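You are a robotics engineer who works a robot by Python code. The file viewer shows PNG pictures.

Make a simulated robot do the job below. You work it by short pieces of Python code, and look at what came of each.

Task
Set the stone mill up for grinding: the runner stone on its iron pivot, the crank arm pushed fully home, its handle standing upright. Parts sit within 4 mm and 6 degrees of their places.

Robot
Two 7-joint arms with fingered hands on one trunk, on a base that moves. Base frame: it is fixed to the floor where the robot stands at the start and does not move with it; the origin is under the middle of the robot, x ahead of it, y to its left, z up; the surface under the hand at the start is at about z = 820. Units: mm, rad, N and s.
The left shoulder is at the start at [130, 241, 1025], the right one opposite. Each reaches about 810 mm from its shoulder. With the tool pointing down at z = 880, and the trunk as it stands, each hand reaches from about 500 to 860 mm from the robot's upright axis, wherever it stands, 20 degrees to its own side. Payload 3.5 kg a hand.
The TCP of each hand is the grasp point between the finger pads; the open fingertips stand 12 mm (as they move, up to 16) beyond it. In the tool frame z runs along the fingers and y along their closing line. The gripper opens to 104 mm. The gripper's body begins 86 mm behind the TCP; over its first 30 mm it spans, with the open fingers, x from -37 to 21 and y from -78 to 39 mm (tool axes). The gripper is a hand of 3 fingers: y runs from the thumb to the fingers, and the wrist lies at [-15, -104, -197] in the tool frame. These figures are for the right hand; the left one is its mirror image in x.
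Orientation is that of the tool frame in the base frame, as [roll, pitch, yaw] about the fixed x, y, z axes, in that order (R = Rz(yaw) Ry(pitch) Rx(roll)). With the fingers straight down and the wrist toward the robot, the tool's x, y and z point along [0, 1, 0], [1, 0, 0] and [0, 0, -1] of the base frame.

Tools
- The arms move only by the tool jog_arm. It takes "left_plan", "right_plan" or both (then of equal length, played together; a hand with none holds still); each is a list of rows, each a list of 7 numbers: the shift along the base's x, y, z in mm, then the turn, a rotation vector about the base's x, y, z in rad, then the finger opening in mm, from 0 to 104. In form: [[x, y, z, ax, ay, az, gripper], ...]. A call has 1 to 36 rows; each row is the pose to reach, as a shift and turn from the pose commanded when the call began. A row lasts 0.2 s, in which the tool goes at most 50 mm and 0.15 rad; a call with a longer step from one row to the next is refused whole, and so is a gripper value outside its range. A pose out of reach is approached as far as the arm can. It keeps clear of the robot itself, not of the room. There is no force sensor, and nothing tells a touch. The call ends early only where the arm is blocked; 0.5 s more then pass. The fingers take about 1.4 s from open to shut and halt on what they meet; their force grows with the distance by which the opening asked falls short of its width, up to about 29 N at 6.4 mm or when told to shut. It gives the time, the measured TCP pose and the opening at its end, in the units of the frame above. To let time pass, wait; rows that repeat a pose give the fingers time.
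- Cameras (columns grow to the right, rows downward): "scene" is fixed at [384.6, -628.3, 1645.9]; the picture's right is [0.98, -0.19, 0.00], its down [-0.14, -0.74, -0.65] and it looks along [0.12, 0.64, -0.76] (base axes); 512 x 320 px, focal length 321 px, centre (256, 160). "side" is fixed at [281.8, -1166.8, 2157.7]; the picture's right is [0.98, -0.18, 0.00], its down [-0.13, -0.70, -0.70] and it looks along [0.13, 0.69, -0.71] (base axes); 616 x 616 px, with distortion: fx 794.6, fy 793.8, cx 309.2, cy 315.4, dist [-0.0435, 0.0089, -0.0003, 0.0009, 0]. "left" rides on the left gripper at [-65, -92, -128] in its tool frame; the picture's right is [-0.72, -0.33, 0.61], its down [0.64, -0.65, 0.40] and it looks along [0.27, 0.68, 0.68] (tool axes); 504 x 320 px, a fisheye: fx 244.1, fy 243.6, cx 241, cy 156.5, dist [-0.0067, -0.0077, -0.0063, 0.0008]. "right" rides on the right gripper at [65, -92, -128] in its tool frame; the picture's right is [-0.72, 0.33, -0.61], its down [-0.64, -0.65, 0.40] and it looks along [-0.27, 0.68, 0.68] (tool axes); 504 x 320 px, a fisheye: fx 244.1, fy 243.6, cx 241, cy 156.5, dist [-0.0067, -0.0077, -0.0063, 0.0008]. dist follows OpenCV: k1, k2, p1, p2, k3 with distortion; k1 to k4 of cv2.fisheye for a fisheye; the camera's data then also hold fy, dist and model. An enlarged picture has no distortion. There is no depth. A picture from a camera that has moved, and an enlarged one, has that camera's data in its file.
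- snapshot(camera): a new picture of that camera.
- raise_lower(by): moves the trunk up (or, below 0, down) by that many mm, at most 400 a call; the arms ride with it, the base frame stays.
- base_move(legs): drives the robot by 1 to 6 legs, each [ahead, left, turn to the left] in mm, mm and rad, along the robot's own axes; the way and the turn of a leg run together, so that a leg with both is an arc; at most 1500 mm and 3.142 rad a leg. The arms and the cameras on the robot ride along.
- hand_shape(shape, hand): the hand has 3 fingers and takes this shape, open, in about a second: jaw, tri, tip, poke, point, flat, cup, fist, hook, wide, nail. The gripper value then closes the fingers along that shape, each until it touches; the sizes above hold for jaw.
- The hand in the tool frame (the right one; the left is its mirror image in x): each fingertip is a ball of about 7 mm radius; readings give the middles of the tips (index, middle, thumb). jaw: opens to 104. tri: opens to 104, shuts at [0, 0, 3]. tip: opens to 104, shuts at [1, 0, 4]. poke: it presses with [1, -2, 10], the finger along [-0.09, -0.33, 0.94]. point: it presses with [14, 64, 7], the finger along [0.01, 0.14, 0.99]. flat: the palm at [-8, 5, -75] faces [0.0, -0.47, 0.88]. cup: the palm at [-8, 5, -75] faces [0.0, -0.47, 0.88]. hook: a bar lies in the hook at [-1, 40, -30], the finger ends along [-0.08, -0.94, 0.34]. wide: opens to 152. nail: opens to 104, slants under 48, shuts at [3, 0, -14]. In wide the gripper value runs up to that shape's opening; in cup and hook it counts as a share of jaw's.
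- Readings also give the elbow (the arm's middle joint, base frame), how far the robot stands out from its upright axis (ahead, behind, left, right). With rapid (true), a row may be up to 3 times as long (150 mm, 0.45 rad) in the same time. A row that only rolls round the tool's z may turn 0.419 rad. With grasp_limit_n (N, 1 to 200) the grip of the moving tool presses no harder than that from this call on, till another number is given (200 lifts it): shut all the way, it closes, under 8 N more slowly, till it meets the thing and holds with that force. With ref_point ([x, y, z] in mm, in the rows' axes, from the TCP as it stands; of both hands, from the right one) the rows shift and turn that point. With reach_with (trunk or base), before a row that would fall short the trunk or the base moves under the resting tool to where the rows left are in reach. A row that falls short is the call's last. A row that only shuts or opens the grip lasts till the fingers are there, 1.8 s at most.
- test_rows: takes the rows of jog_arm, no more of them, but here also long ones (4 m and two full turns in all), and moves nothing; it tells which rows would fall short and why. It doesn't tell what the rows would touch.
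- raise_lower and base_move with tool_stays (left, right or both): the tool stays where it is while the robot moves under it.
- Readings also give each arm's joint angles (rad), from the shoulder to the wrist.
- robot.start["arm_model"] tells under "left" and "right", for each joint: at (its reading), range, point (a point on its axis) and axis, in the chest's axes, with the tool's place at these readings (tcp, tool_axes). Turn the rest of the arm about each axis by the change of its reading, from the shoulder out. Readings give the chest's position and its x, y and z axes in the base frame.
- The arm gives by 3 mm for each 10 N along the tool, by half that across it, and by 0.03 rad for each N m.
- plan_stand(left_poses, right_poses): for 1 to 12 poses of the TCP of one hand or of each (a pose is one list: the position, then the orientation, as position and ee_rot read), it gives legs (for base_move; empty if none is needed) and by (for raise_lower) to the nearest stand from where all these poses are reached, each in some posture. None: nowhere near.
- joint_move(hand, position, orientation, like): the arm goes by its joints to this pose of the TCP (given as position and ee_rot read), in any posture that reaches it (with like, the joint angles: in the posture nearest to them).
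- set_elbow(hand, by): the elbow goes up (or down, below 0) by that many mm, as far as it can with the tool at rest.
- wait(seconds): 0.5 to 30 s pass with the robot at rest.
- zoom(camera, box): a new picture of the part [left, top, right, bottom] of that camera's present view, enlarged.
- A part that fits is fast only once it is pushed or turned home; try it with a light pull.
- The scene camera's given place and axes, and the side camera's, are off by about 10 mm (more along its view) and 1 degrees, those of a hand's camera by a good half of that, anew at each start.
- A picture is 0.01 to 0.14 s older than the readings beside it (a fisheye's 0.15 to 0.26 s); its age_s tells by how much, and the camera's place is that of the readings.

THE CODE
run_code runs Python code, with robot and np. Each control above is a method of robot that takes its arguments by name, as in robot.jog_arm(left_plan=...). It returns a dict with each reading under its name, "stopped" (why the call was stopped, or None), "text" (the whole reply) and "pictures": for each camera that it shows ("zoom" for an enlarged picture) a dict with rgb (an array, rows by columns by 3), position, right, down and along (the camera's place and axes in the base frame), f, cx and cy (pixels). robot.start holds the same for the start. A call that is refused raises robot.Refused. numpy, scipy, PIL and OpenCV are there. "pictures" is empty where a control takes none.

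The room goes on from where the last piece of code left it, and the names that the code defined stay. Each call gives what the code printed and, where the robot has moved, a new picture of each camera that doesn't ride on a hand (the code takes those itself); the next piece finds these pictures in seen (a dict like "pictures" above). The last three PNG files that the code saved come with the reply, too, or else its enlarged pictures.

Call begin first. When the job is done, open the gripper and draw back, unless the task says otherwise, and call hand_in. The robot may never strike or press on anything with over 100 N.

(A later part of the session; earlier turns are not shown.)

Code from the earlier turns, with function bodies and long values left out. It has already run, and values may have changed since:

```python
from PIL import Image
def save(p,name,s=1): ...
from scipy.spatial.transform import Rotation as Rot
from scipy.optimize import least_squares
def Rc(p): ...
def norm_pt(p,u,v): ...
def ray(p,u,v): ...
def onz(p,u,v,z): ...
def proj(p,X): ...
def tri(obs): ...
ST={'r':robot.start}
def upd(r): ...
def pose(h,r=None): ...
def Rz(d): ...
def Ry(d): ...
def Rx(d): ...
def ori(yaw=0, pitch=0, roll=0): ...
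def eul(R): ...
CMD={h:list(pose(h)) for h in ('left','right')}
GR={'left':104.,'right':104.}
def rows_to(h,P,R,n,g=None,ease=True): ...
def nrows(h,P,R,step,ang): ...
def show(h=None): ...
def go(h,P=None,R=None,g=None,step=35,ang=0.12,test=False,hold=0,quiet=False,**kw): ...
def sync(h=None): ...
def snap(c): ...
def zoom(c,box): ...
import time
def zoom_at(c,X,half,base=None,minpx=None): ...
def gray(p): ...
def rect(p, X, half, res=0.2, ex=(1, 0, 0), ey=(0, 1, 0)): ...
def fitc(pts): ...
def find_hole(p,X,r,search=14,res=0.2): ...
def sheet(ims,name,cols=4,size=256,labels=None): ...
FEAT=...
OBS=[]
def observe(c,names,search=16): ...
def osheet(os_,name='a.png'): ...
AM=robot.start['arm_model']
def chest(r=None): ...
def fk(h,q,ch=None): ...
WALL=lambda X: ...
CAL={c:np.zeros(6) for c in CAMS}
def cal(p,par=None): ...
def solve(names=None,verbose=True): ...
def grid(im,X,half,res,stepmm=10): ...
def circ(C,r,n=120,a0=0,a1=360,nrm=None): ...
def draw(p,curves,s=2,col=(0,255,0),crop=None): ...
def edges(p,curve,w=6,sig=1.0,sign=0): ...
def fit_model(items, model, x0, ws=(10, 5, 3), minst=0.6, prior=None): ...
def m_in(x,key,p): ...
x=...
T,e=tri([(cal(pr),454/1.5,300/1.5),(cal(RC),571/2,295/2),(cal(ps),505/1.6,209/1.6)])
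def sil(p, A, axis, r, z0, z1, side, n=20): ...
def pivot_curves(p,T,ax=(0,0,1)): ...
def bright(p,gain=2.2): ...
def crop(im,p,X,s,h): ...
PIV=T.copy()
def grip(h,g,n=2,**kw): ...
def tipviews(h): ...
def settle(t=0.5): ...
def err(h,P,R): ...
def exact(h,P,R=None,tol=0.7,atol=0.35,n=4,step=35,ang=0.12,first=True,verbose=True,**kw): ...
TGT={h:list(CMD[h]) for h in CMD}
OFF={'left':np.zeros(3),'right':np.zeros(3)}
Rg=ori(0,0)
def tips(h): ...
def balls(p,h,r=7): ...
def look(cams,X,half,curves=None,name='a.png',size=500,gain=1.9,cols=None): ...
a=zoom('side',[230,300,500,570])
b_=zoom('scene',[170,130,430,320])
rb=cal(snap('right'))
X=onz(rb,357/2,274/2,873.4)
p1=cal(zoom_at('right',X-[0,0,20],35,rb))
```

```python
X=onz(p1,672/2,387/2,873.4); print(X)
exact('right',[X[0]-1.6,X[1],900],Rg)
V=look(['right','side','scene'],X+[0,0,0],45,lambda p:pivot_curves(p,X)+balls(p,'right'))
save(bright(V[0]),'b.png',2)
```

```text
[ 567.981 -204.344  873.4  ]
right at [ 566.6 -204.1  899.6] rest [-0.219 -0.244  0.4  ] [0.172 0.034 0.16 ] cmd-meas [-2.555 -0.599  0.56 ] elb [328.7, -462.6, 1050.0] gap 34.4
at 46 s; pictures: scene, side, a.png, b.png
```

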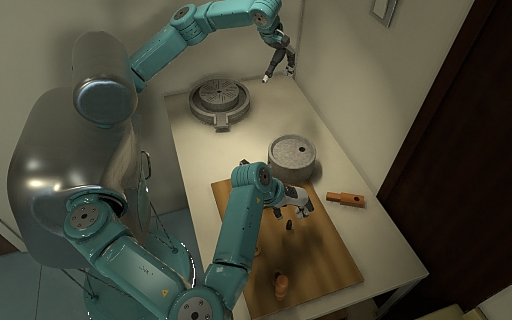

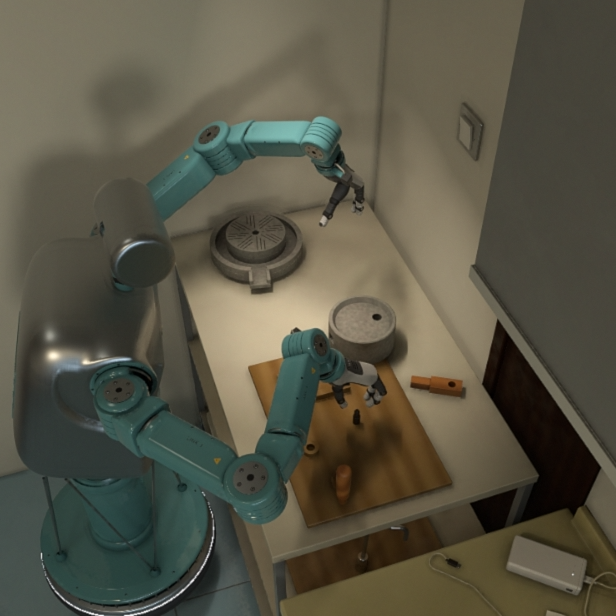

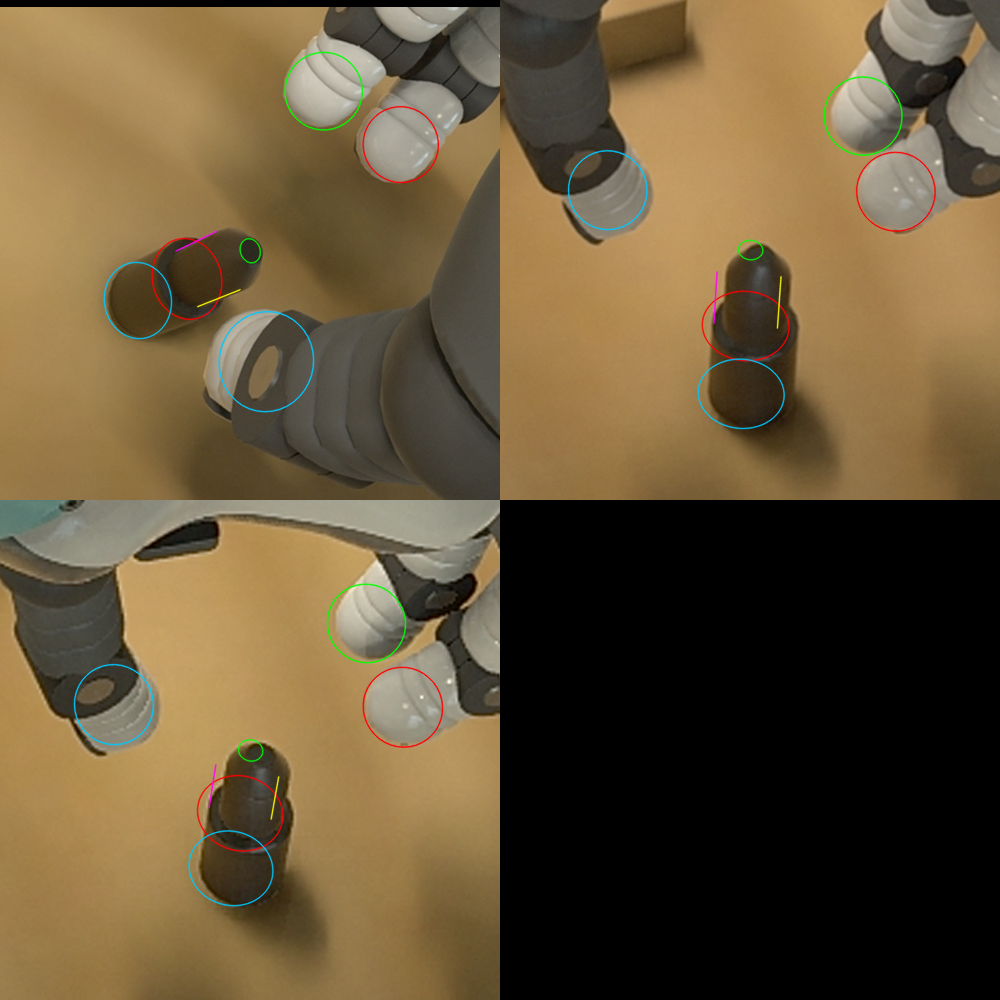

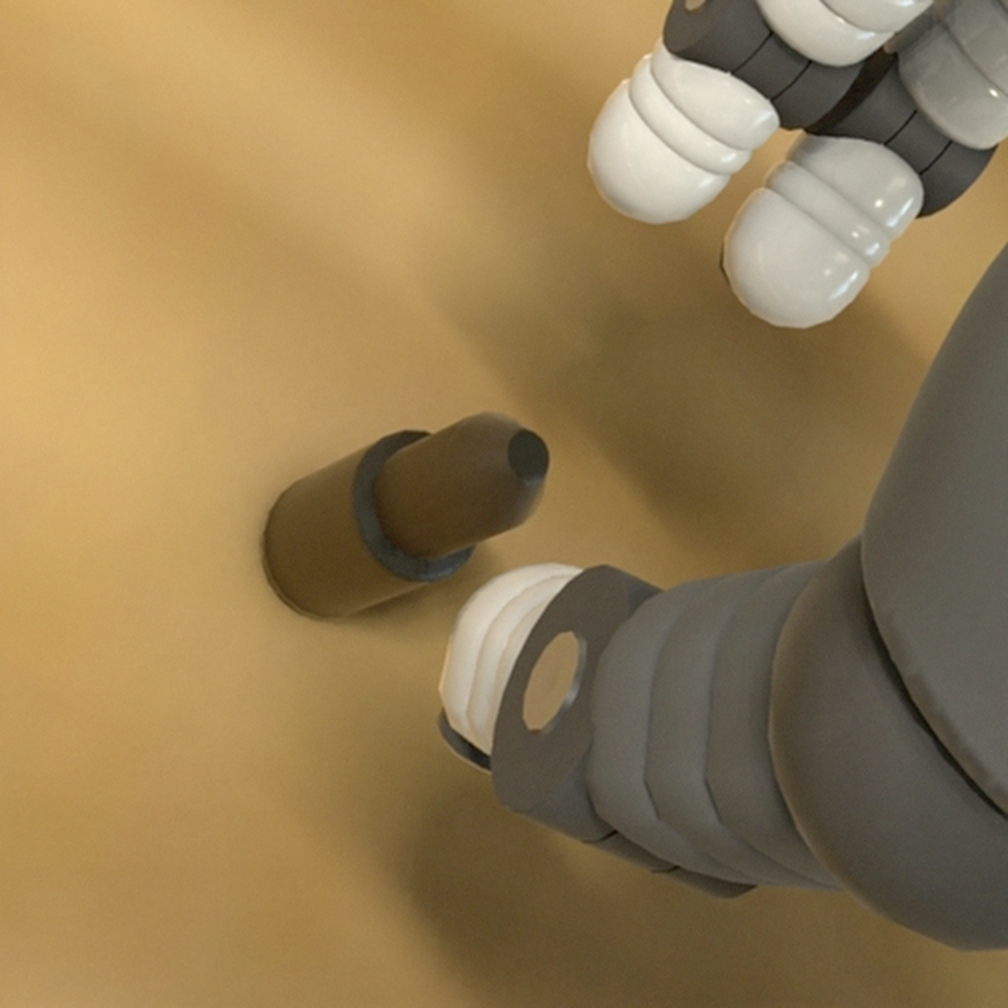

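```python
def intool(p):
    P,R=p['tool']; return R.T@(np.array(p['position'])-P), R.T@Rc(p)
seenv=set()
HE={}
for h in ('left','right'):
    L=[]
    for o in OBS:
        if o['cam']==h:
            k=tuple(o['p']['position'])
            if k in seenv: continue
            seenv.add(k); L.append(intool(o['p']))
    t=np.array([l[0] for l in L]); Rm=Rot.from_matrix([l[1] for l in L]); m=Rm.mean()
    print(h); print(t); print(np.degrees((Rm*m.inv()).as_rotvec()))
    HE[h]=(t.mean(0),m.as_matrix())
```

```text
left
[[ -63.989  -92.4   -129.555]
 [ -63.089  -91.8   -128.854]
 [ -65.401  -93.099 -129.811]
 [ -64.853  -93.139 -130.037]
 [ -63.553  -92.007 -129.753]
 [ -65.71   -93.205 -128.677]]
[[ 0.018  0.038  0.136]
 [-0.037 -0.026  0.021]
 [ 0.102 -0.048 -0.057]
 [-0.017 -0.105 -0.05 ]
 [-0.017  0.043 -0.068]
 [-0.05   0.098  0.019]]
right
[[  65.253  -91.052 -125.39 ]
 [  63.814  -91.955 -127.554]
 [  63.236  -91.8   -129.068]
 [  64.484  -91.968 -126.052]
 [  65.579  -92.305 -127.574]]
[[-0.037 -0.098 -0.061]
 [-0.041  0.076 -0.055]
 [ 0.006  0.14   0.102]
 [ 0.017 -0.041 -0.051]
 [ 0.055 -0.077  0.065]]
at 46 s; pictures: none, as the robot has not moved
```

```python
MIX=0.0
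def cal(p,par=None,mix=None):
    if p.get('calibrated'): p=p['raw']
    c=p['cam']; par=CAL[c] if par is None else par; mix=MIX if mix is None else mix
    q=dict(p); R_=Rc(p); U,_,Vt=np.linalg.svd(R_); R_=U@Vt; pos=np.array(p['position'],float)
    if c in HE and mix>0:
        P,R=p['tool']; pos=(1-mix)*pos+mix*(P+R@HE[c][0]); Rt=R@HE[c][1]
        R_=Rot.from_rotvec(mix*Rot.from_matrix(Rt@R_.T).as_rotvec()).as_matrix()@R_
    q['position']=pos+R_@par[:3]
    R2=R_@Rot.from_rotvec(par[3:]).as_matrix(); q['right'],q['down'],q['along']=R2.T
    q['calibrated']=True; q['raw']=p
    return q
for o in OBS: o['p'].pop('calibrated',None)
for MIX in (0,0.5,1.0):
    print('MIX',MIX); solve()
```

```text
MIX 0
0 side feed 0.01 | 1 side crank 0.12 | 2 side ring 0.12 | 3 side bed 0.07 | 4 scene feed 0.06 | 5 scene crank 0.07 | 6 scene ring 0.07 | 7 scene bed 0.05 | 8 right feed 0.57 | 9 right crank 0.31 | 10 right ring 0.85 | 11 left feed 0.94 | 12 left crank 0.86 | 13 right feed 0.23 | 14 right crank 0.17 | 15 right feed 0.40 | 16 right crank 0.90 | 17 right ring 0.26 | 18 right feed 0.69 | 19 right crank 0.37 | 20 right feed 0.36 | 21 right crank 1.13 | 22 right bed 0.56 | 23 left feed 1.40 | 24 left crank 1.37 | 25 left feed 0.59 | 26 left crank 0.61 | 27 left ring 0.55 | 28 left feed 0.18 | 30 left ring 0.12 | 31 left feed 0.88 | 32 left crank 1.51 | 33 left feed 0.75 | 34 left crank 0.86 | 35 left bed 0.22 | 
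side [ 4.084 -6.862 -4.379] [0.012 0.212 0.372] sd [6.819 7.839 5.277] [0.249 0.219 0.199]
scene [3.049 5.407 7.405] [ 0.25   0.295 -0.391] sd [4.7   5.837 3.258] [0.31  0.266 0.218]
left [ 0.947 -0.658 -3.523] [-0.977 -0.309 -0.737] sd [1.668 1.535 1.909] [0.214 0.223 0.19 ]
right [-1.12  -3.421  2.901] [ 0.072 -0.131  0.523] sd [2.103 1.845 1.63 ] [0.196 0.244 0.176]
bed [445.206 373.729 889.68 ] [1.333 2.917 3.005]
crank [ 793.111 -153.387  839.63 ] [1.101 1.022 2.184]
feed [668.239  23.157 894.987] [0.704 0.729 1.948]
ring [ 462.614 -257.3    842.73 ] [0.935 1.097 1.998]
MIX 0.5
0 side feed 0.03 | 1 side crank 0.08 | 2 side ring 0.08 | 3 side bed 0.06 | 4 scene feed 0.05 | 5 scene crank 0.08 | 6 scene ring 0.09 | 7 scene bed 0.06 | 8 right feed 0.05 | 9 right crank 0.08 | 10 right ring 0.22 | 11 left feed 0.92 | 12 left crank 0.80 | 13 right feed 0.16 | 14 right crank 0.04 | 15 right feed 0.26 | 16 right crank 0.35 | 17 right ring 0.09 | 18 right feed 0.44 | 19 right crank 0.34 | 20 right feed 0.16 | 21 right crank 0.72 | 22 right bed 0.35 | 23 left feed 0.75 | 24 left crank 0.71 | 25 left feed 0.10 | 26 left crank 0.08 | 27 left ring 0.37 | 28 left feed 0.06 | 30 left ring 0.24 | 31 left feed 0.16 | 32 left crank 0.85 | 33 left feed 0.23 | 34 left crank 0.46 | 35 left bed 0.13 | 
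side [ 3.399 -4.423 -5.394] [0.113 0.236 0.44 ] sd [6.588 7.346 5.163] [0.234 0.212 0.189]
scene [2.558 6.565 6.504] [ 0.35   0.326 -0.325] sd [4.602 5.707 3.186] [0.303 0.261 0.21 ]
left [ 0.362 -1.034 -4.414] [-0.924 -0.296 -0.652] sd [1.537 1.485 1.768] [0.205 0.208 0.177]
right [ 0.143 -3.472  2.324] [ 0.04  -0.218  0.632] sd [2.023 1.748 1.506] [0.187 0.236 0.165]
bed [445.726 374.513 890.736] [1.245 2.741 2.83 ]
crank [ 792.866 -153.861  840.493] [1.058 0.966 2.036]
feed [668.324  22.895 895.968] [0.662 0.668 1.796]
ring [ 462.308 -257.308  843.234] [0.885 1.043 1.873]
MIX 1.0
0 side feed 0.06 | 1 side crank 0.05 | 2 side ring 0.05 | 3 side bed 0.05 | 4 scene feed 0.03 | 5 scene crank 0.09 | 6 scene ring 0.11 | 7 scene bed 0.06 | 8 right feed 0.48 | 9 right crank 0.34 | 10 right ring 0.48 | 11 left feed 0.90 | 12 left crank 0.68 | 13 right feed 0.18 | 14 right crank 0.27 | 15 right feed 0.65 | 16 right crank 0.18 | 17 right ring 0.19 | 18 right feed 0.29 | 19 right crank 0.33 | 20 right feed 0.12 | 21 right crank 0.34 | 22 right bed 0.19 | 23 left feed 0.19 | 24 left crank 0.20 | 25 left feed 0.48 | 26 left crank 0.58 | 27 left ring 0.18 | 28 left feed 0.21 | 30 left ring 0.40 | 31 left feed 0.56 | 32 left crank 0.85 | 33 left feed 0.48 | 34 left crank 0.28 | 35 left bed 0.06 | 
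side [ 2.64  -1.894 -6.406] [0.215 0.263 0.513] sd [6.491 7.051 5.216] [0.225 0.209 0.188]
scene [1.984 7.852 5.652] [ 0.452  0.361 -0.254] sd [4.581 5.699 3.21 ] [0.303 0.261 0.211]
left [-0.182 -1.432 -5.241] [-0.874 -0.281 -0.555] sd [1.543 1.493 1.808] [0.204 0.21  0.175]
right [ 1.32  -3.444  1.802] [ 0.005 -0.301  0.746] sd [2.093 1.739 1.498] [0.186 0.242 0.166]
bed [446.252 375.366 891.662] [1.267 2.735 2.801]
crank [ 792.557 -154.395  841.276] [1.065 0.968 2.048]
feed [668.381  22.6   896.855] [0.669 0.676 1.793]
ring [ 461.942 -257.329  843.625] [0.877 1.06  1.876]
at 46 s; pictures: none, as the robot has not moved
```

```python
MIX=0.7; solve(verbose=False)
def pv_model(x,key,p):
    T=x[:3]; ax=np.array([x[3],x[4],1.]); ax/=np.linalg.norm(ax); nr=np.cross([0,0,1],ax)
    v=np.array(p['position'])-T; a=np.degrees(np.arctan2(v[1],v[0]))
    if key=='pinL': return sil(p,T,ax,5.95,-15,-8,1,8)
    if key=='pinR': return sil(p,T,ax,5.95,-15,-8,-1,8)
    if key=='ftL': return sil(p,T,ax,7.95,-40,-25,1,16)
    if key=='ftR': return sil(p,T,ax,7.95,-40,-25,-1,16)
    if key=='bot': return circ(T-ax*42.3,7.8,20,a-65,a+65,nr)
    if key=='sh': return circ(T-ax*22.5,7.9,20,a-65,a+65,nr)
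    if key=='top': return circ(T,2.1,12,a+120,a+240,nr)
KEYS=['pinL','pinR','ftL','ftR','bot','sh','top']
Vc=[cal(v) for v in V]
x,e=fit_model([(p,k) for p in Vc for k in KEYS],pv_model,[569,-204.3,873.8,0,0],ws=(8,4,2),prior=lambda x:x[3:]*3000); print(x,e)
PIV=x[:3]
exact('right',[PIV[0]-1.6,PIV[1],PIV[2]-7.5],Rg,tol=0.6,step=15)
grip('right',24)
V=look(['right','side','scene'],PIV+[0,0,-15],40,lambda p:[pv_model(x,k,p) for k in KEYS]+balls(p,'right'))
```

```text
side [ 3.101 -3.393 -5.818] [0.155 0.247 0.468] sd [6.529 7.191 5.162] [0.229 0.21  0.188]
scene [2.332 7.094 6.147] [ 0.392  0.34  -0.298] sd [4.583 5.687 3.183] [0.302 0.26  0.209]
left [ 0.14  -1.19  -4.766] [-0.905 -0.29  -0.616] sd [1.52  1.48  1.758] [0.204 0.206 0.174]
right [ 0.627 -3.462  2.109] [ 0.027 -0.253  0.677] sd [2.033 1.732 1.487] [0.185 0.237 0.164]
bed [445.926 374.824 891.14 ] [1.239 2.715 2.796]
crank [ 792.751 -154.068  840.814] [1.054 0.958 2.018]
feed [668.349  22.781 896.33 ] [0.658 0.662 1.773]
ring [ 462.168 -257.327  843.404] [0.875 1.041 1.855]
Traceback (most recent call last):
  File "code25", line 14, in <module>
    Vc=[cal(v) for v in V]
        ~~~^^^
  File "code24", line 4, in cal
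    if p.get('calibrated'): p=p['raw']
                              ~^^^^^^^
KeyError: 'raw'
at 46 s; pictures: none, as the robot has not moved
```

```python
Vc=look(['right','side','scene'],X,45)
x,e=fit_model([(p,k) for p in Vc for k in KEYS],pv_model,[569,-204.3,874.5,0,0],ws=(8,4,2),prior=lambda x:x[3:]*3000); print(x,e)
PIV=x[:3]
assert np.linalg.norm(PIV-[569,-204.3,874.5])<3
exact('right',[PIV[0]-1.6,PIV[1],PIV[2]-7.5],Rg,tol=0.6,step=15)
grip('right',24)
V=look(['right','side','scene'],PIV+[0,0,-15],40,lambda p:[pv_model(x,k,p) for k in KEYS]+balls(p,'right'))
```

```text
[ 569.284 -205.221  873.786    0.       0.   ] 0.26724011917843166
right at [ 566.4 -206.2  866.4] rest [ 1.284  0.979 -0.114] [ 0.172 -0.034  0.16 ] cmd-meas [-0.287 -0.928  1.041] elb [330.2, -464.6, 1034.9] gap 34.4
right ask 24 gap 23.5 tips [[8.7, 19.4, 4.8], [-9.6, 18.6, 4.3], [0.0, -19.8, 2.5]] P [566.4, -206.1, 866.4]
at 51 s; pictures: scene, side, a.png
```

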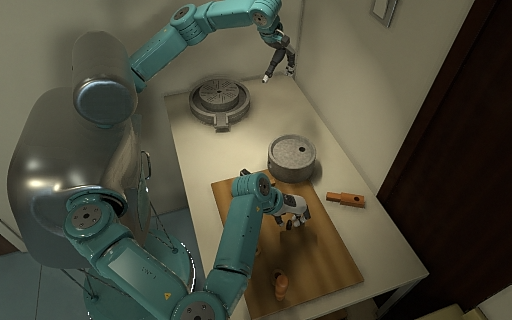

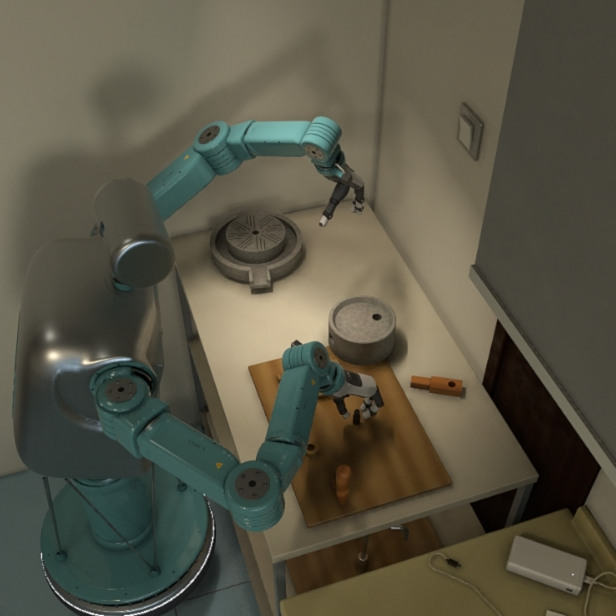

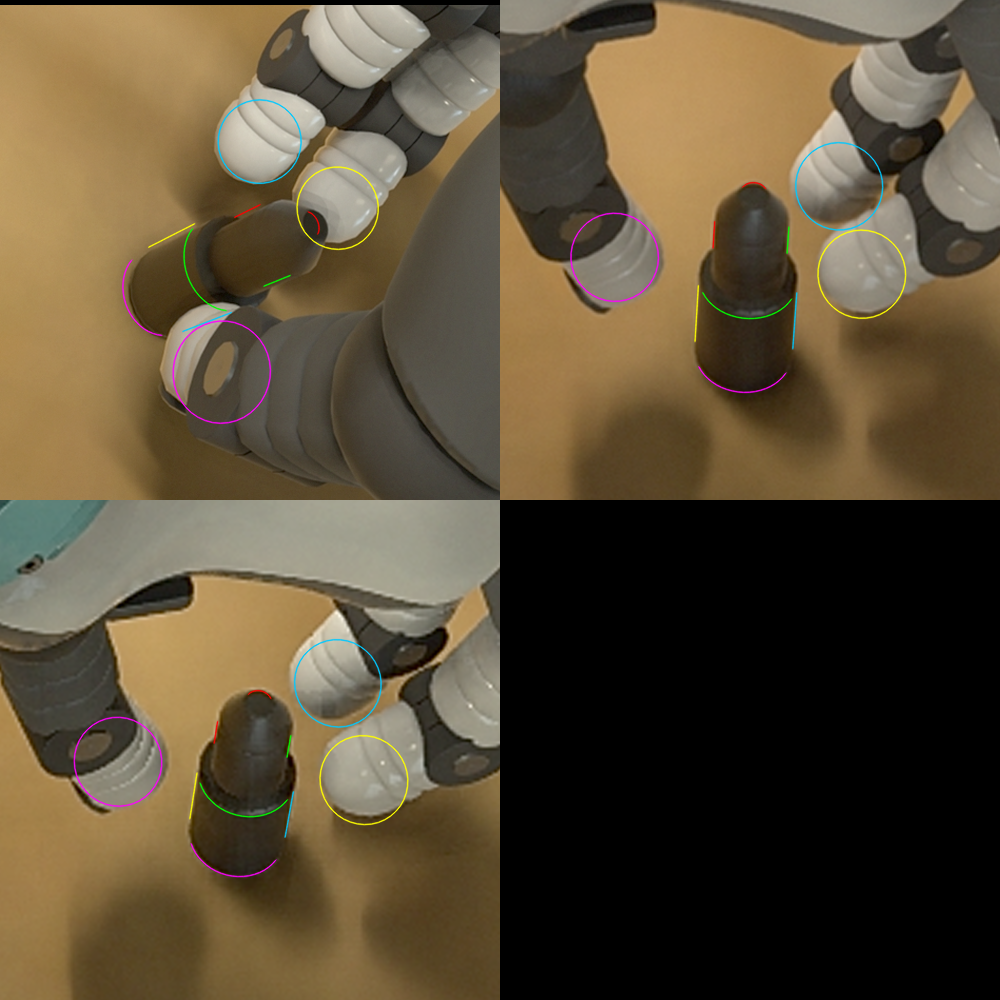

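```python
def jog(h,d,n=3,rv=(0,0,0),hold=2,**kw):
    d=np.array(d,float); rv=np.array(rv,float)
    rows=[[*map(float,d*(i+1)/n),*map(float,rv*(i+1)/n),float(GR[h])] for i in range(n)]; rows+=[rows[-1]]*hold
    r=upd(robot.jog_arm(**{h+'_plan':rows},**kw))
    CMD[h]=[CMD[h][0]+d,Rot.from_rotvec(rv).as_matrix()@CMD[h][1]]
    if r.get('stopped'): print(r['text'][:400])
    print(h,'P',pose(h)[0],'cmd-meas',CMD[h][0]-pose(h)[0],'rot',np.degrees(Rot.from_matrix(CMD[h][1]@pose(h)[1].T).as_rotvec()),'gap',r[h+'_finger_gap']); return r
jog('right',[1.4,0.8,0],2)
grip('right',14)
grip('right',0,n=3,grasp_limit_n=4)
grip('right',0,n=3,grasp_limit_n=12)
V=look(['right','side','scene'],PIV+[0,0,-15],40,lambda p:[pv_model(x,k,p) for k in KEYS]+balls(p,'right'))
```

```text
right P [ 567.8 -203.9  865.6] cmd-meas [-0.287 -2.428  1.841] rot [ 0.172 -0.034  0.16 ] gap 23.5
right ask 14 gap 13.9 tips [[8.0, 12.8, 3.3], [-9.1, 14.8, 4.3], [-0.6, -12.8, 3.2]] P [567.7, -203.8, 865.6]
right ask 0 gap 6.6 tips [[8.3, 8.8, 4.4], [-8.5, 10.2, 4.4], [2.2, -11.5, 3.0]] P [567.7, -203.9, 865.4]
right ask 0 gap 3.5 tips [[9.5, 6.1, 3.8], [-8.3, 9.4, 4.0], [0.2, -10.3, 3.4]] P [567.8, -203.9, 865.5]
at 55 s; pictures: scene, side, a.png
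```

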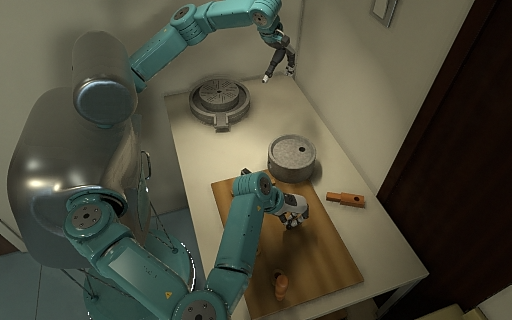

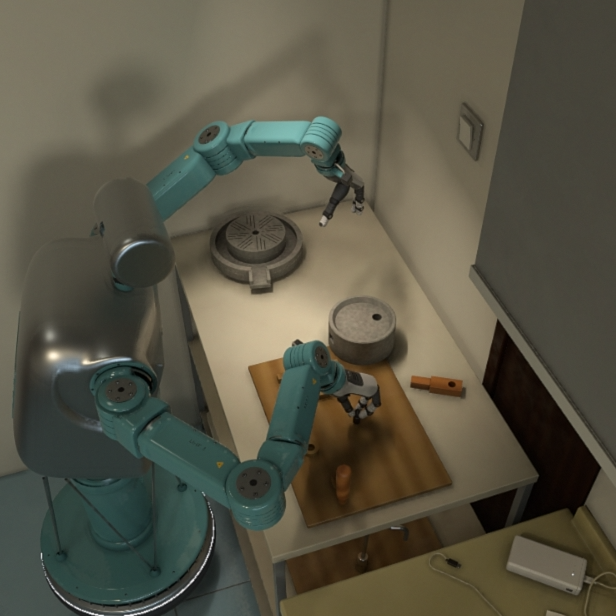

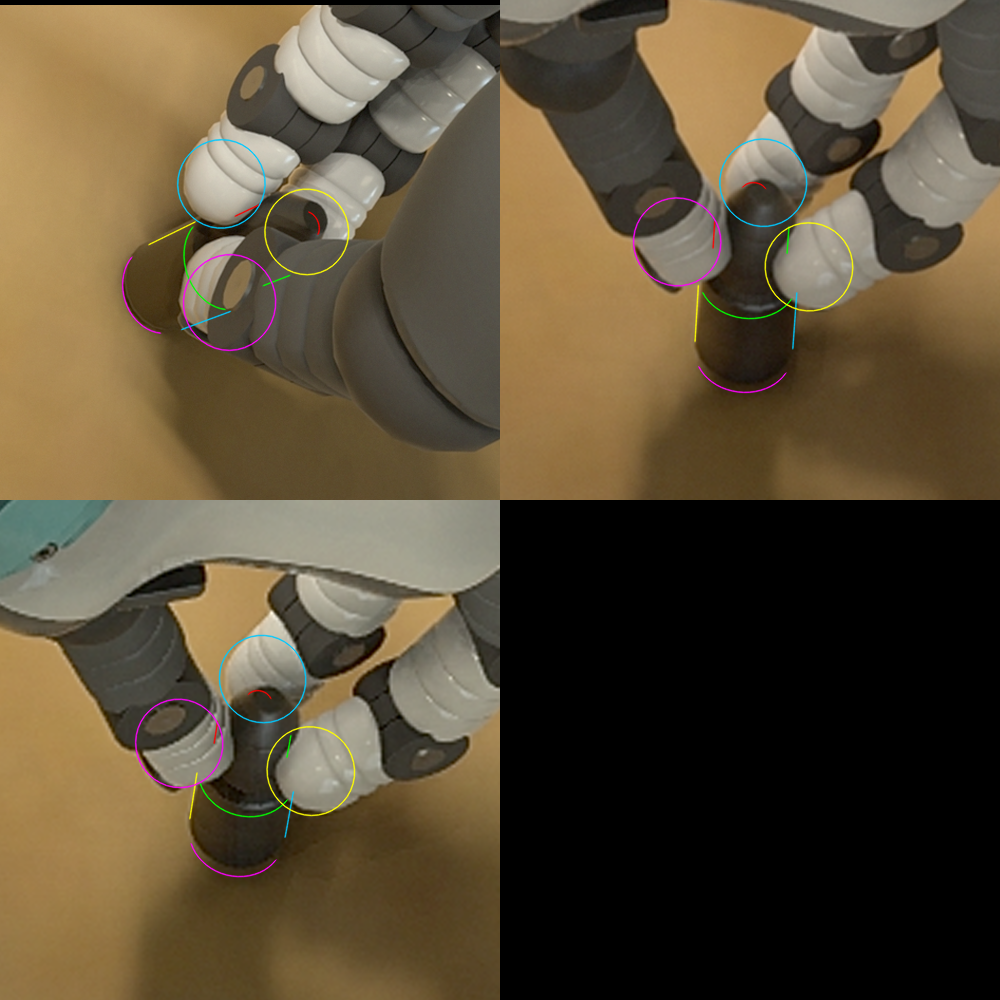

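```python
jog('right',[0,0,32],6)
go('right',[575,-190,960],step=20)
P,R=pose('right'); X=P+R@np.array([0,1.5,-8.5])
V=look(['right','side','scene'],X-[0,0,20],40)
x,e=fit_model([(p,k) for p in V for k in ['ftL','ftR','bot']]+[(p,k) for p in V[1:] for k in ['sh','top']],pv_model,[*X,0,0],ws=(12,6,3,2)); print(x,e,np.degrees(x[3:]))
V=look(['right','side','scene'],X-[0,0,20],40,lambda p:[pv_model(x,k,p) for k in KEYS])
```

```text
right P [ 566.1 -205.2  899. ] cmd-meas [ 1.413 -1.128  0.441] rot [ 0.172 -0.034  0.16 ] gap 2.7
right P [ 575.4 -188.2  961.1] err [0.4 1.8 1.1] rerr(deg) [-0.172  0.034 -0.16 ] gap 2.7 elb [347.9, -438.2, 1074.8] q [1.984, 0.815, -1.316, 1.976, 1.189, -1.585, 1.112]
t 58.0 base [1.0, -1.8, 0.002] out [688.0, 240.0, 410.0, 508.0] chest [104.0, 0.2, 1047.2]
[ 577.396 -189.579  968.957    0.05    -0.018] 0.5346546484829119 [ 2.836 -1.059]
at 58 s; pictures: scene, side, a.png
```

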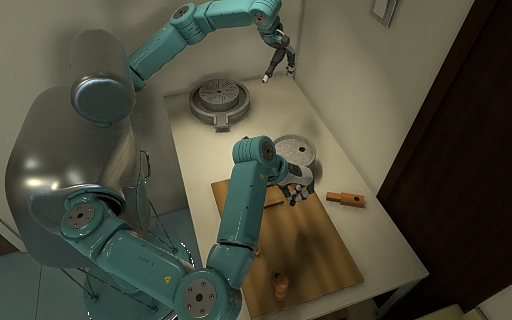

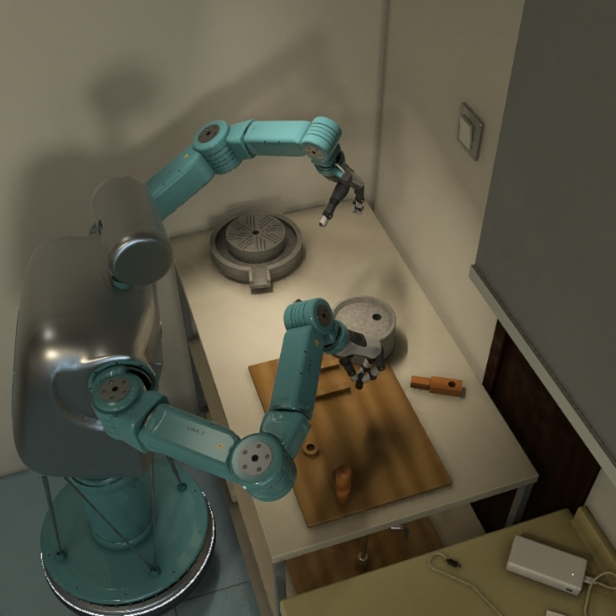

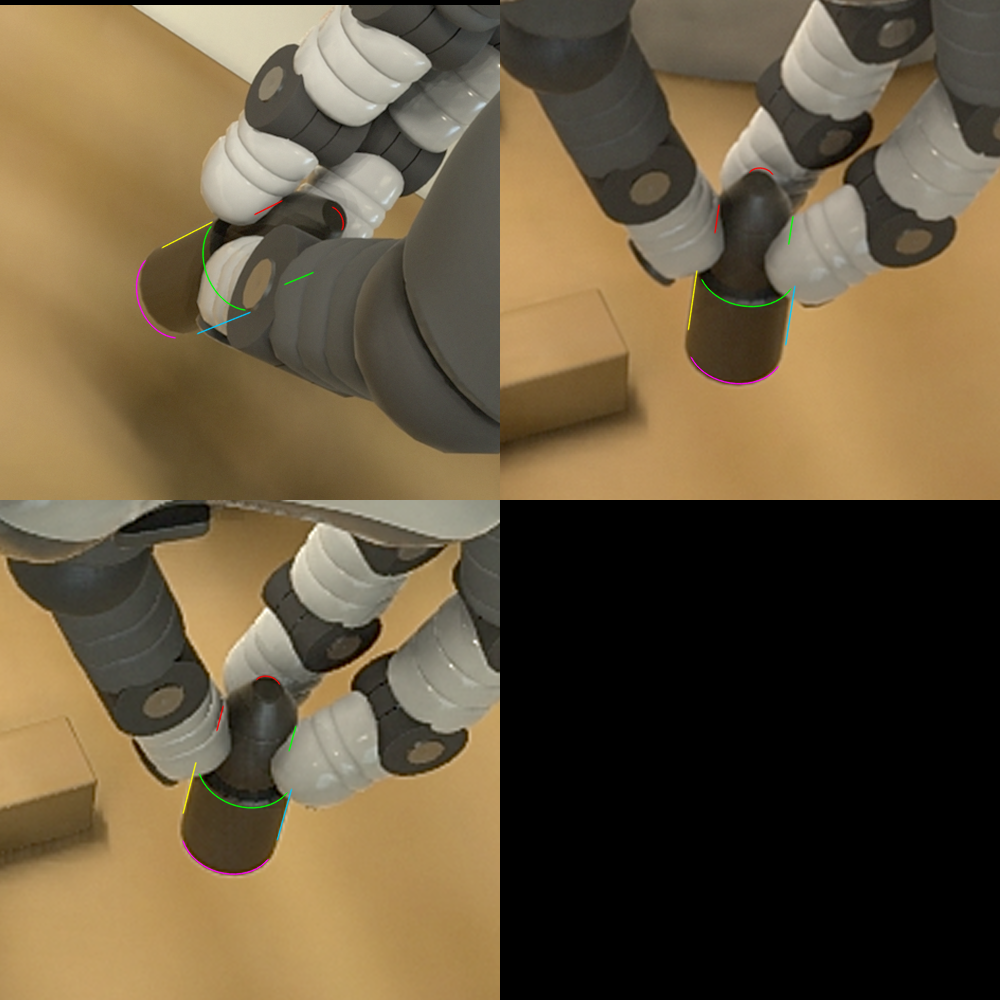

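```python
def chest_at(bx,by,hd,cx=105,cz=1045,pitch=17):
    return np.array([bx,by,0])+Rz(hd)@np.array([cx,0,cz]), Rz(hd)@Ry(pitch)
def ik(h,P,R,ch,q0,ez=None,ew=0.05):
    lo,hi=np.array(AM[h]['range']).T
    def res(q):
        p,T,pts=fk(h,q,ch); o=[p-P,300*Rot.from_matrix(T@R.T).as_rotvec()]
        o.append([ew*(pts[3][2]-ez)] if ez is not None else 0.5*(q-q0))
        return np.concatenate(o)
    s=least_squares(res,np.clip(q0,lo+1e-3,hi-1e-3),bounds=(lo,hi),max_nfev=60)
    p,T,pts=fk(h,s.x,ch)
    return s.x,np.linalg.norm(s.fun[:6]),pts,np.minimum(s.x-lo,hi-s.x).min()
def wallclear(h,P,R,pts):
    cam=P+R@np.array([-65 if h=='left' else 65,-92,-128])
    return dict(sh=WALL(pts[1])-75,el=WALL(pts[3])-75,wr=min(WALL(pts[5]),WALL(pts[6]))-60,cam=WALL(cam)-25)
BED=FEAT['bed'][0].copy()
def rimpose(C,phi,tilt=15,rad=68,dz=-4):
    u=np.array([np.cos(np.radians(phi)),np.sin(np.radians(phi)),0])
    return np.array(C)+rad*u+[0,0,dz], ori(phi+180,tilt)
qL=np.array([2.0,0.33,-1.1,1.0,1.75,-1.3,-0.6]); qR=qL.copy()
for by in (-60,-110,-160):
  bx=281-0.128*by-278
  for hd in (60,70,80,90):
    for phi in (170,180):
      ch=chest_at(bx,by,hd); s=''
      for h,ph,q in (('left',phi,qL),('right',phi-180,qR)):
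        P,R=rimpose([BED[0],BED[1],990],ph)
        q_,e,pts,m=ik(h,P,R,ch,q,1080,0.02); w=wallclear(h,P,R,pts)
        s+=' | %s e%.0f reach %.0f m%.2f el %s wall el%.0f wr%.0f'%(h[0],e,np.linalg.norm(pts[5]-pts[1]),m,np.round(pts[3]),w['el'],w['wr'])
      print(by,hd,phi,s)
```

```text
-60 60 170  | l e0 reach 464 m0.69 el [ -38.  452. 1080.] wall el-97 wr-20 | r e0 reach 583 m0.00 el [ 485.  143. 1099.] wall el283 wr105
-60 60 180  | l e0 reach 438 m0.69 el [ -38.  452. 1080.] wall el-97 wr17 | r e26 reach 581 m0.00 el [ 486.  140. 1104.] wall el286 wr94
-60 70 170  | l e0 reach 510 m0.38 el [ -38.  407. 1080.] wall el-53 wr-20 | r e0 reach 551 m0.15 el [ 549.  107. 1080.] wall el329 wr104
-60 70 180  | l e0 reach 484 m0.40 el [ -44.  410. 1080.] wall el-57 wr17 | r e3 reach 575 m0.00 el [ 509.  157. 1114.] wall el273 wr76
-60 80 170  | l e0 reach 555 m0.04 el [ -26.  345. 1080.] wall el10 wr-20 | r e0 reach 528 m0.18 el [ 558.  102. 1080.] wall el334 wr104
-60 80 180  | l e0 reach 529 m0.10 el [ -43.  357. 1080.] wall el-4 wr17 | r e0 reach 553 m0.00 el [ 540.  148. 1086.] wall el286 wr74
-60 90 170  | l e49 reach 542 m0.00 el [ -86.  321. 1111.] wall el26 wr-6 | r e0 reach 516 m0.00 el [ 549.  108. 1077.] wall el328 wr104
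-60 90 180  | l e35 reach 532 m0.00 el [ -86.  318. 1119.] wall el28 wr22 | r e0 reach 539 m0.00 el [ 538.  149. 1087.] wall el285 wr74
-110 60 170  | l e0 reach 489 m0.71 el [ -38.  404. 1080.] wall el-50 wr-20 | r e28 reach 583 m0.06 el [ 474.  109. 1096.] wall el316 wr128
-110 60 180  | l e0 reach 461 m0.73 el [ -45.  406. 1080.] wall el-53 wr17 | r e54 reach 583 m0.01 el [ 467.  115. 1095.] wall el309 wr120
-110 70 170  | l e0 reach 535 m0.37 el [ -29.  356. 1080.] wall el-1 wr-20 | r e0 reach 582 m0.00 el [ 496.  136. 1094.] wall el292 wr104
-110 70 180  | l e0 reach 507 m0.42 el [ -44.  363. 1080.] wall el-10 wr17 | r e26 reach 581 m0.00 el [ 488.  140. 1104.] wall el287 wr94
-110 80 170  | l e5 reach 574 m0.00 el [ -11.  284. 1103.] wall el73 wr-17 | r e0 reach 556 m0.12 el [ 541.  110. 1080.] wall el324 wr104
-110 80 180  | l e0 reach 552 m0.08 el [ -31.  303. 1080.] wall el51 wr17 | r e7 reach 576 m0.00 el [ 504.  155. 1113.] wall el274 wr78
-110 90 170  | l e59 reach 555 m0.00 el [ -79.  273. 1103.] wall el74 wr6 | r e0 reach 540 m0.13 el [ 542.  110. 1080.] wall el325 wr104
-110 90 180  | l e43 reach 547 m0.00 el [ -79.  271. 1109.] wall el76 wr31 | r e0 reach 566 m0.00 el [ 514.  158. 1114.] wall el273 wr74
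-160 60 170  | l e0 reach 517 m0.70 el [ -29.  353. 1080.] wall el2 wr-20 | r e57 reach 583 m0.14 el [ 469.   69. 1094.] wall el355 wr154
-160 60 180  | l e0 reach 487 m0.75 el [ -43.  357. 1080.] wall el-4 wr17 | r e84 reach 583 m0.08 el [ 462.   73. 1094.] wall el350 wr148
-160 70 170  | l e0 reach 563 m0.30 el [  -5.  296. 1080.] wall el62 wr-20 | r e27 reach 583 m0.07 el [ 477.  108. 1096.] wall el317 wr127
-160 70 180  | l e0 reach 533 m0.41 el [ -33.  311. 1080.] wall el43 wr17 | r e54 reach 583 m0.01 el [ 470.  113. 1095.] wall el311 wr120
-160 80 170  | l e24 reach 580 m0.00 el [  -5.  235. 1096.] wall el122 wr-3 | r e4 reach 583 m0.00 el [ 481.  141. 1097.] wall el285 wr107
-160 80 180  | l e2 reach 577 m0.00 el [  -5.  234. 1102.] wall el123 wr18 | r e30 reach 582 m0.00 el [ 483.  138. 1103.] wall el289 wr97
-160 90 170  | l e75 reach 565 m0.00 el [ -73.  224. 1096.] wall el123 wr23 | r e0 reach 568 m0.04 el [ 518.  123. 1080.] wall el308 wr104
-160 90 180  | l e55 reach 560 m0.00 el [ -73.  223. 1101.] wall el124 wr44 | r e16 reach 577 m0.00 el [ 492.  150. 1112.] wall el277 wr85
at 58 s; pictures: none, as the robot has not moved
```

```python
a=zoom('side',[300,60,460,220]); b_=snap('left'); c_=zoom('side',[0,400,120,520]); d_=zoom('scene',[240,0,368,80])
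sheet([bright(a,1.6)['rgb'],bright(c_,1.6)['rgb']],'a.png',2,616); save(bright(b_,1.6),'b.png',2); save(bright(d_,1.6),'c.png',2)
```

```text
at 58 s; pictures: a.png, b.png, c.png
```

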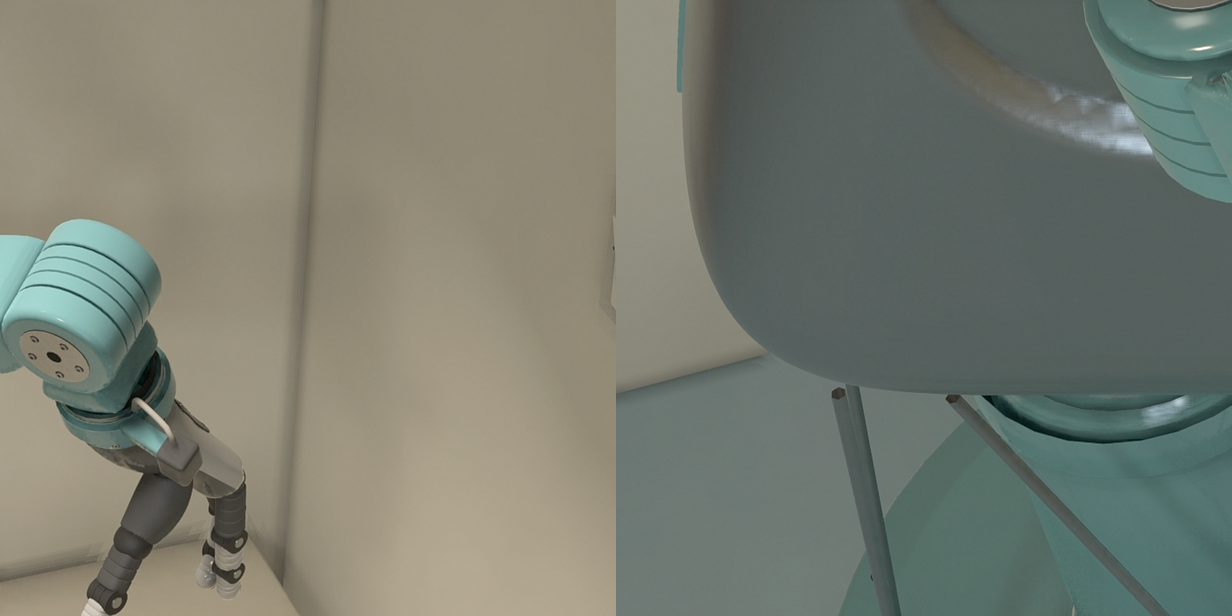

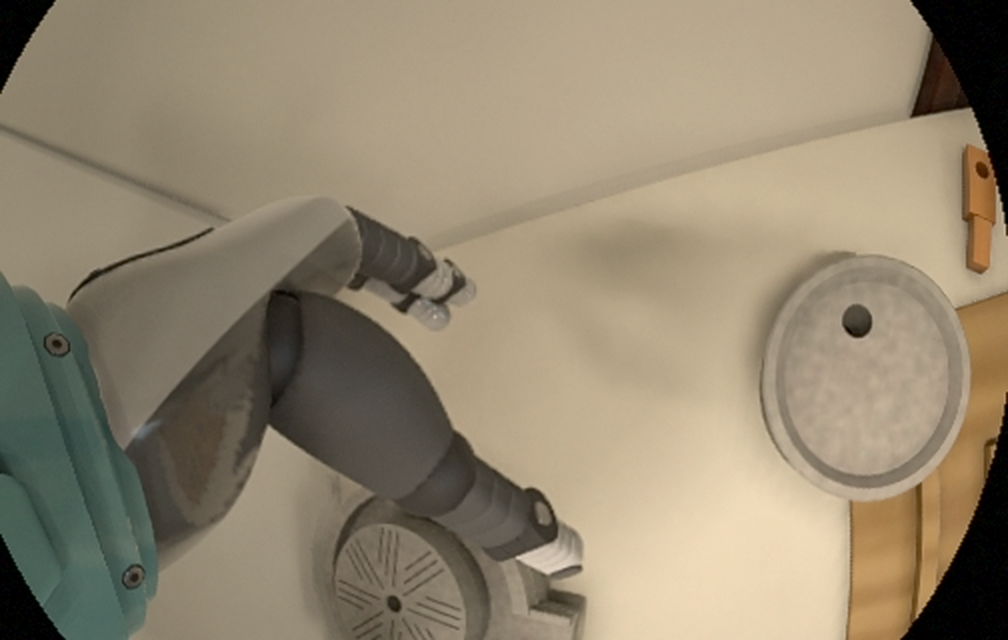

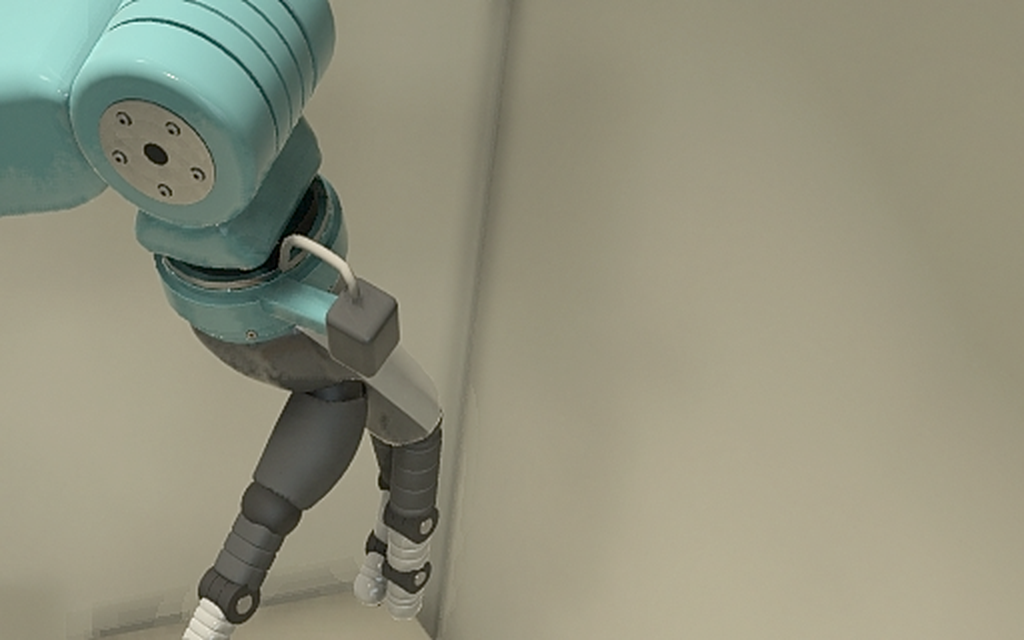

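```python
A=[];B=[]
for p,pts in ((cal(a),[(322,10),(304,270),(283,570)]),(cal(b_),[(5/2,126/2),(120/2,176/2),(225/2,217/2)]),(cal(d_),[(512/2,10/2),(474/2,310/2),(440/2,610/2)])):
    for uv in pts:
        o,d=ray(p,*uv); n=np.array([-d[1],d[0]]); n/=np.linalg.norm(n); A.append(n); B.append(n@o[:2]); print(p['cam'],np.degrees(np.arctan2(d[1],d[0])))
cor=np.linalg.lstsq(np.array(A),np.array(B),rcond=None)[0]; print(cor,np.array(A)@cor-B)
f1=onz(cal(c_),2,393,0); f2=onz(cal(c_),145,355,0); print(f1,f2)
print('table far-left',onz(cal(a),249,538,820), 'slope',(cor[1]-f1[1])/(cor[0]-f1[0]))
```

```text
side 73.22802678286884
side 73.22775121155962
side 73.23279051324765
left 66.72650017608372
left 66.97931890836752
left 66.80053836163748
scene 70.54650033239876
scene 70.61529675279722
scene 70.5960572008203
[802.761 550.679] [ 0.063  0.072 -0.086  0.909 -1.244  0.278  0.865 -0.638 -0.218]
[-426.412  402.56     0.   ] [-338.959  414.172    0.   ]
table far-left [773.208 543.634 820.   ] slope 0.12050288386232544
at 58 s; pictures: none, as the robot has not moved
```

```python
WALL=lambda X: (455+0.126*np.asarray(X)[...,0]-np.asarray(X)[...,1])/np.hypot(1,0.126)
def rimpose(C,phi,h,tilt=10,roll=0,rad=68,dz=-4):
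    u=np.array([np.cos(np.radians(phi)),np.sin(np.radians(phi)),0])
    # roll>0 leans the wrist back toward the robot
    R=ori(phi+180,tilt,0); ax=-u
    s=1 if h=='left' else -1
    R=Rot.from_rotvec(ax*np.radians(roll)*s).as_matrix()@R
    return np.array(C)+rad*u+[0,0,dz], R
P,R=rimpose([0,0,0],90,'left',10,15); print(P+R@[15,-104,-197]); P,R=rimpose([0,0,0],-90,'right',10,15); print(P+R@[-15,-104,-197])
import itertools
resu=[]
t0=time.time()
for by,hd,phi,(tilt,roll) in itertools.product((-80,-130,-180),(55,65,75),(150,160,170),((0,0),(5,10),(10,10),(10,15))):
    bx=289-0.128*by-283; ch=chest_at(bx,by,hd); row=[by,hd,phi,tilt,roll]
    for h,ph,q,ez in (('left',phi,qL,960),('right',phi-180,qR,1100)):
        P,R=rimpose([BED[0],BED[1],975],ph,h,tilt,roll)
        q_,e,pts,m=ik(h,P,R,ch,q,ez,0.02); w=wallclear(h,P,R,pts)
        row+=[e,np.linalg.norm(pts[5]-pts[1]),m,pts[3][2],w['el'],min(w['wr'],w['cam'])]
    resu.append(row)
resu=np.array(resu); print(time.time()-t0)
ok=(resu[:,5]<1)&(resu[:,11]<1)&(resu[:,9]>10)&(resu[:,10]>5)
print('by hd phi tilt roll | e reach m elz wallel wallwr | ...')
print(np.array2string(resu[ok],precision=2,formatter={'float':lambda v:'%7.2f'%v if abs(v)<2 else '%5.0f'%v},threshold=10000))
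```

```text
[-31.05  204.629 169.835]
[ -31.05  -204.629  169.835]
12.876333713531494
by hd phi tilt roll | e reach m elz wallel wallwr | ...
[[  -80    65   160    10    15    0.01   494    0.22   964    22     9    0.00   497    0.37  1100   444   170]
 [  -80    65   170    0.00    0.00    0.02   530    0.00   994    63    10    0.00   557    0.21  1100   339   102]
 [  -80    65   170     5    10    0.01   494    0.11   966    44    36    0.00   535    0.42  1100   385   130]
 [  -80    65   170    10    10    0.01   482    0.22   961    22    30    0.00   543    0.33  1100   382   133]
 [  -80    65   170    10    15    0.02   471    0.26   962    15    44    0.00   530    0.32  1100   402   144]
 [  -80    75   160    10    15    0.04   540    0.00  1007    53     9    0.00   470    0.36  1100   444   170]
 [  -80    75   170     5    10    0.06   540    0.00  1025    54    36    0.00   506    0.43  1100   390   130]
 [  -80    75   170    10    10    0.03   527    0.00   996    55    30    0.00   514    0.32  1100   388   133]
 [  -80    75   170    10    15    0.02   517    0.00   986    57    44    0.00   502    0.31  1100   406   144]
 [ -130    55   160    10    15    0.00   474    0.48   960    19     9    0.00   566    0.34  1100   421   170]
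 [ -130    65   160    10    15    0.04   520    0.21   977    68     9    0.00   528    0.38  1100   439   170]
 [ -130    65   170     5    10    0.02   517    0.16   983    79    36    0.00   569    0.32  1100   368   130]
 [ -130    65   170    10    10    0.00   506    0.17   963    81    30    0.00   576    0.28  1100   358   133]
 [ -130    65   170    10    15    0.03   494    0.26   966    62    44    0.00   562    0.31  1100   389   144]
 [ -130    75   160    10    15    0.09   566    0.00  1039   101     9    0.00   498    0.38  1100   444   170]
 [ -130    75   170     5    10    0.11   563    0.00  1049   104    36    0.00   537    0.41  1100   384   130]
 [ -130    75   170    10    10    0.05   552    0.00  1018   102    30    0.00   545    0.33  1100   381   133]
 [ -130    75   170    10    15    0.03   540    0.00  1002   103    44    0.00   532    0.32  1100   402   144]
 [ -180    65   160    10    15    0.10   548    0.26  1010   104     9    0.00   563    0.35  1100   426   170]
 [ -180    75   170    10    10    0.28   579    0.00  1074   156    30    0.00   578    0.26  1100   354   133]
 [ -180    75   170    10    15    0.09   567    0.00  1038   150    44    0.00   565    0.30  1100   387   144]]
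at 58 s; pictures: none, as the robot has not moved
```

```python
P,R=pose('right'); ax=np.array([x[3],x[4],1.]); ax/=np.linalg.norm(ax)
HELD=dict(T=R.T@(x[:3]-P),ax=R.T@ax); print(HELD)
go('right',[590,-170,1020],ori(25,0),step=25,ang=0.08)
sdc=cal(snap('side')); scc=cal(snap('scene'))
for z in (850,900,950,1000):
    print(z,'side',onz(sdc,281,602,z),onz(sdc,575,510,z),'scene',onz(scc,421,319,z),onz(scc,463,307,z))
e_=zoom('scene',[384,240,512,320]); save(bright(e_),'a.png',1.5)
```

```text
{'T': array([-1.397,  1.995, -7.854]), 'ax': array([-0.021,  0.049, -0.999])}
right P [ 589.7 -170.  1018.1] err [-0.3  0.  -1.9] rerr(deg) [-0.039  0.083  0.222] gap 2.7 elb [356.1, -431.9, 1091.1] q [2.053, 0.768, -1.223, 1.744, 1.447, -1.464, 0.552]
t 59.9 base [1.0, -1.8, 0.002] out [688.0, 240.0, 410.0, 503.0] chest [106.2, -0.8, 1045.1]
850 side [ 348.896 -568.443  850.   ] [ 920.503 -499.303  850.   ] scene [ 802.469 -497.351  850.   ] [ 912.943 -492.124  850.   ]
900 side [ 346.448 -591.291  900.   ] [ 896.308 -524.781  900.   ] scene [ 776.037 -505.787  900.   ] [ 879.489 -500.892  900.   ]
950 side [ 344.    -614.138  950.   ] [ 872.113 -550.26   950.   ] scene [ 749.605 -514.222  950.   ] [ 846.034 -509.661  950.   ]
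1000 side [ 341.552 -636.986 1000.   ] [ 847.918 -575.738 1000.   ] scene [ 723.172 -522.658 1000.   ] [ 812.58  -518.429 1000.   ]
at 60 s; pictures: scene, side, a.png
```

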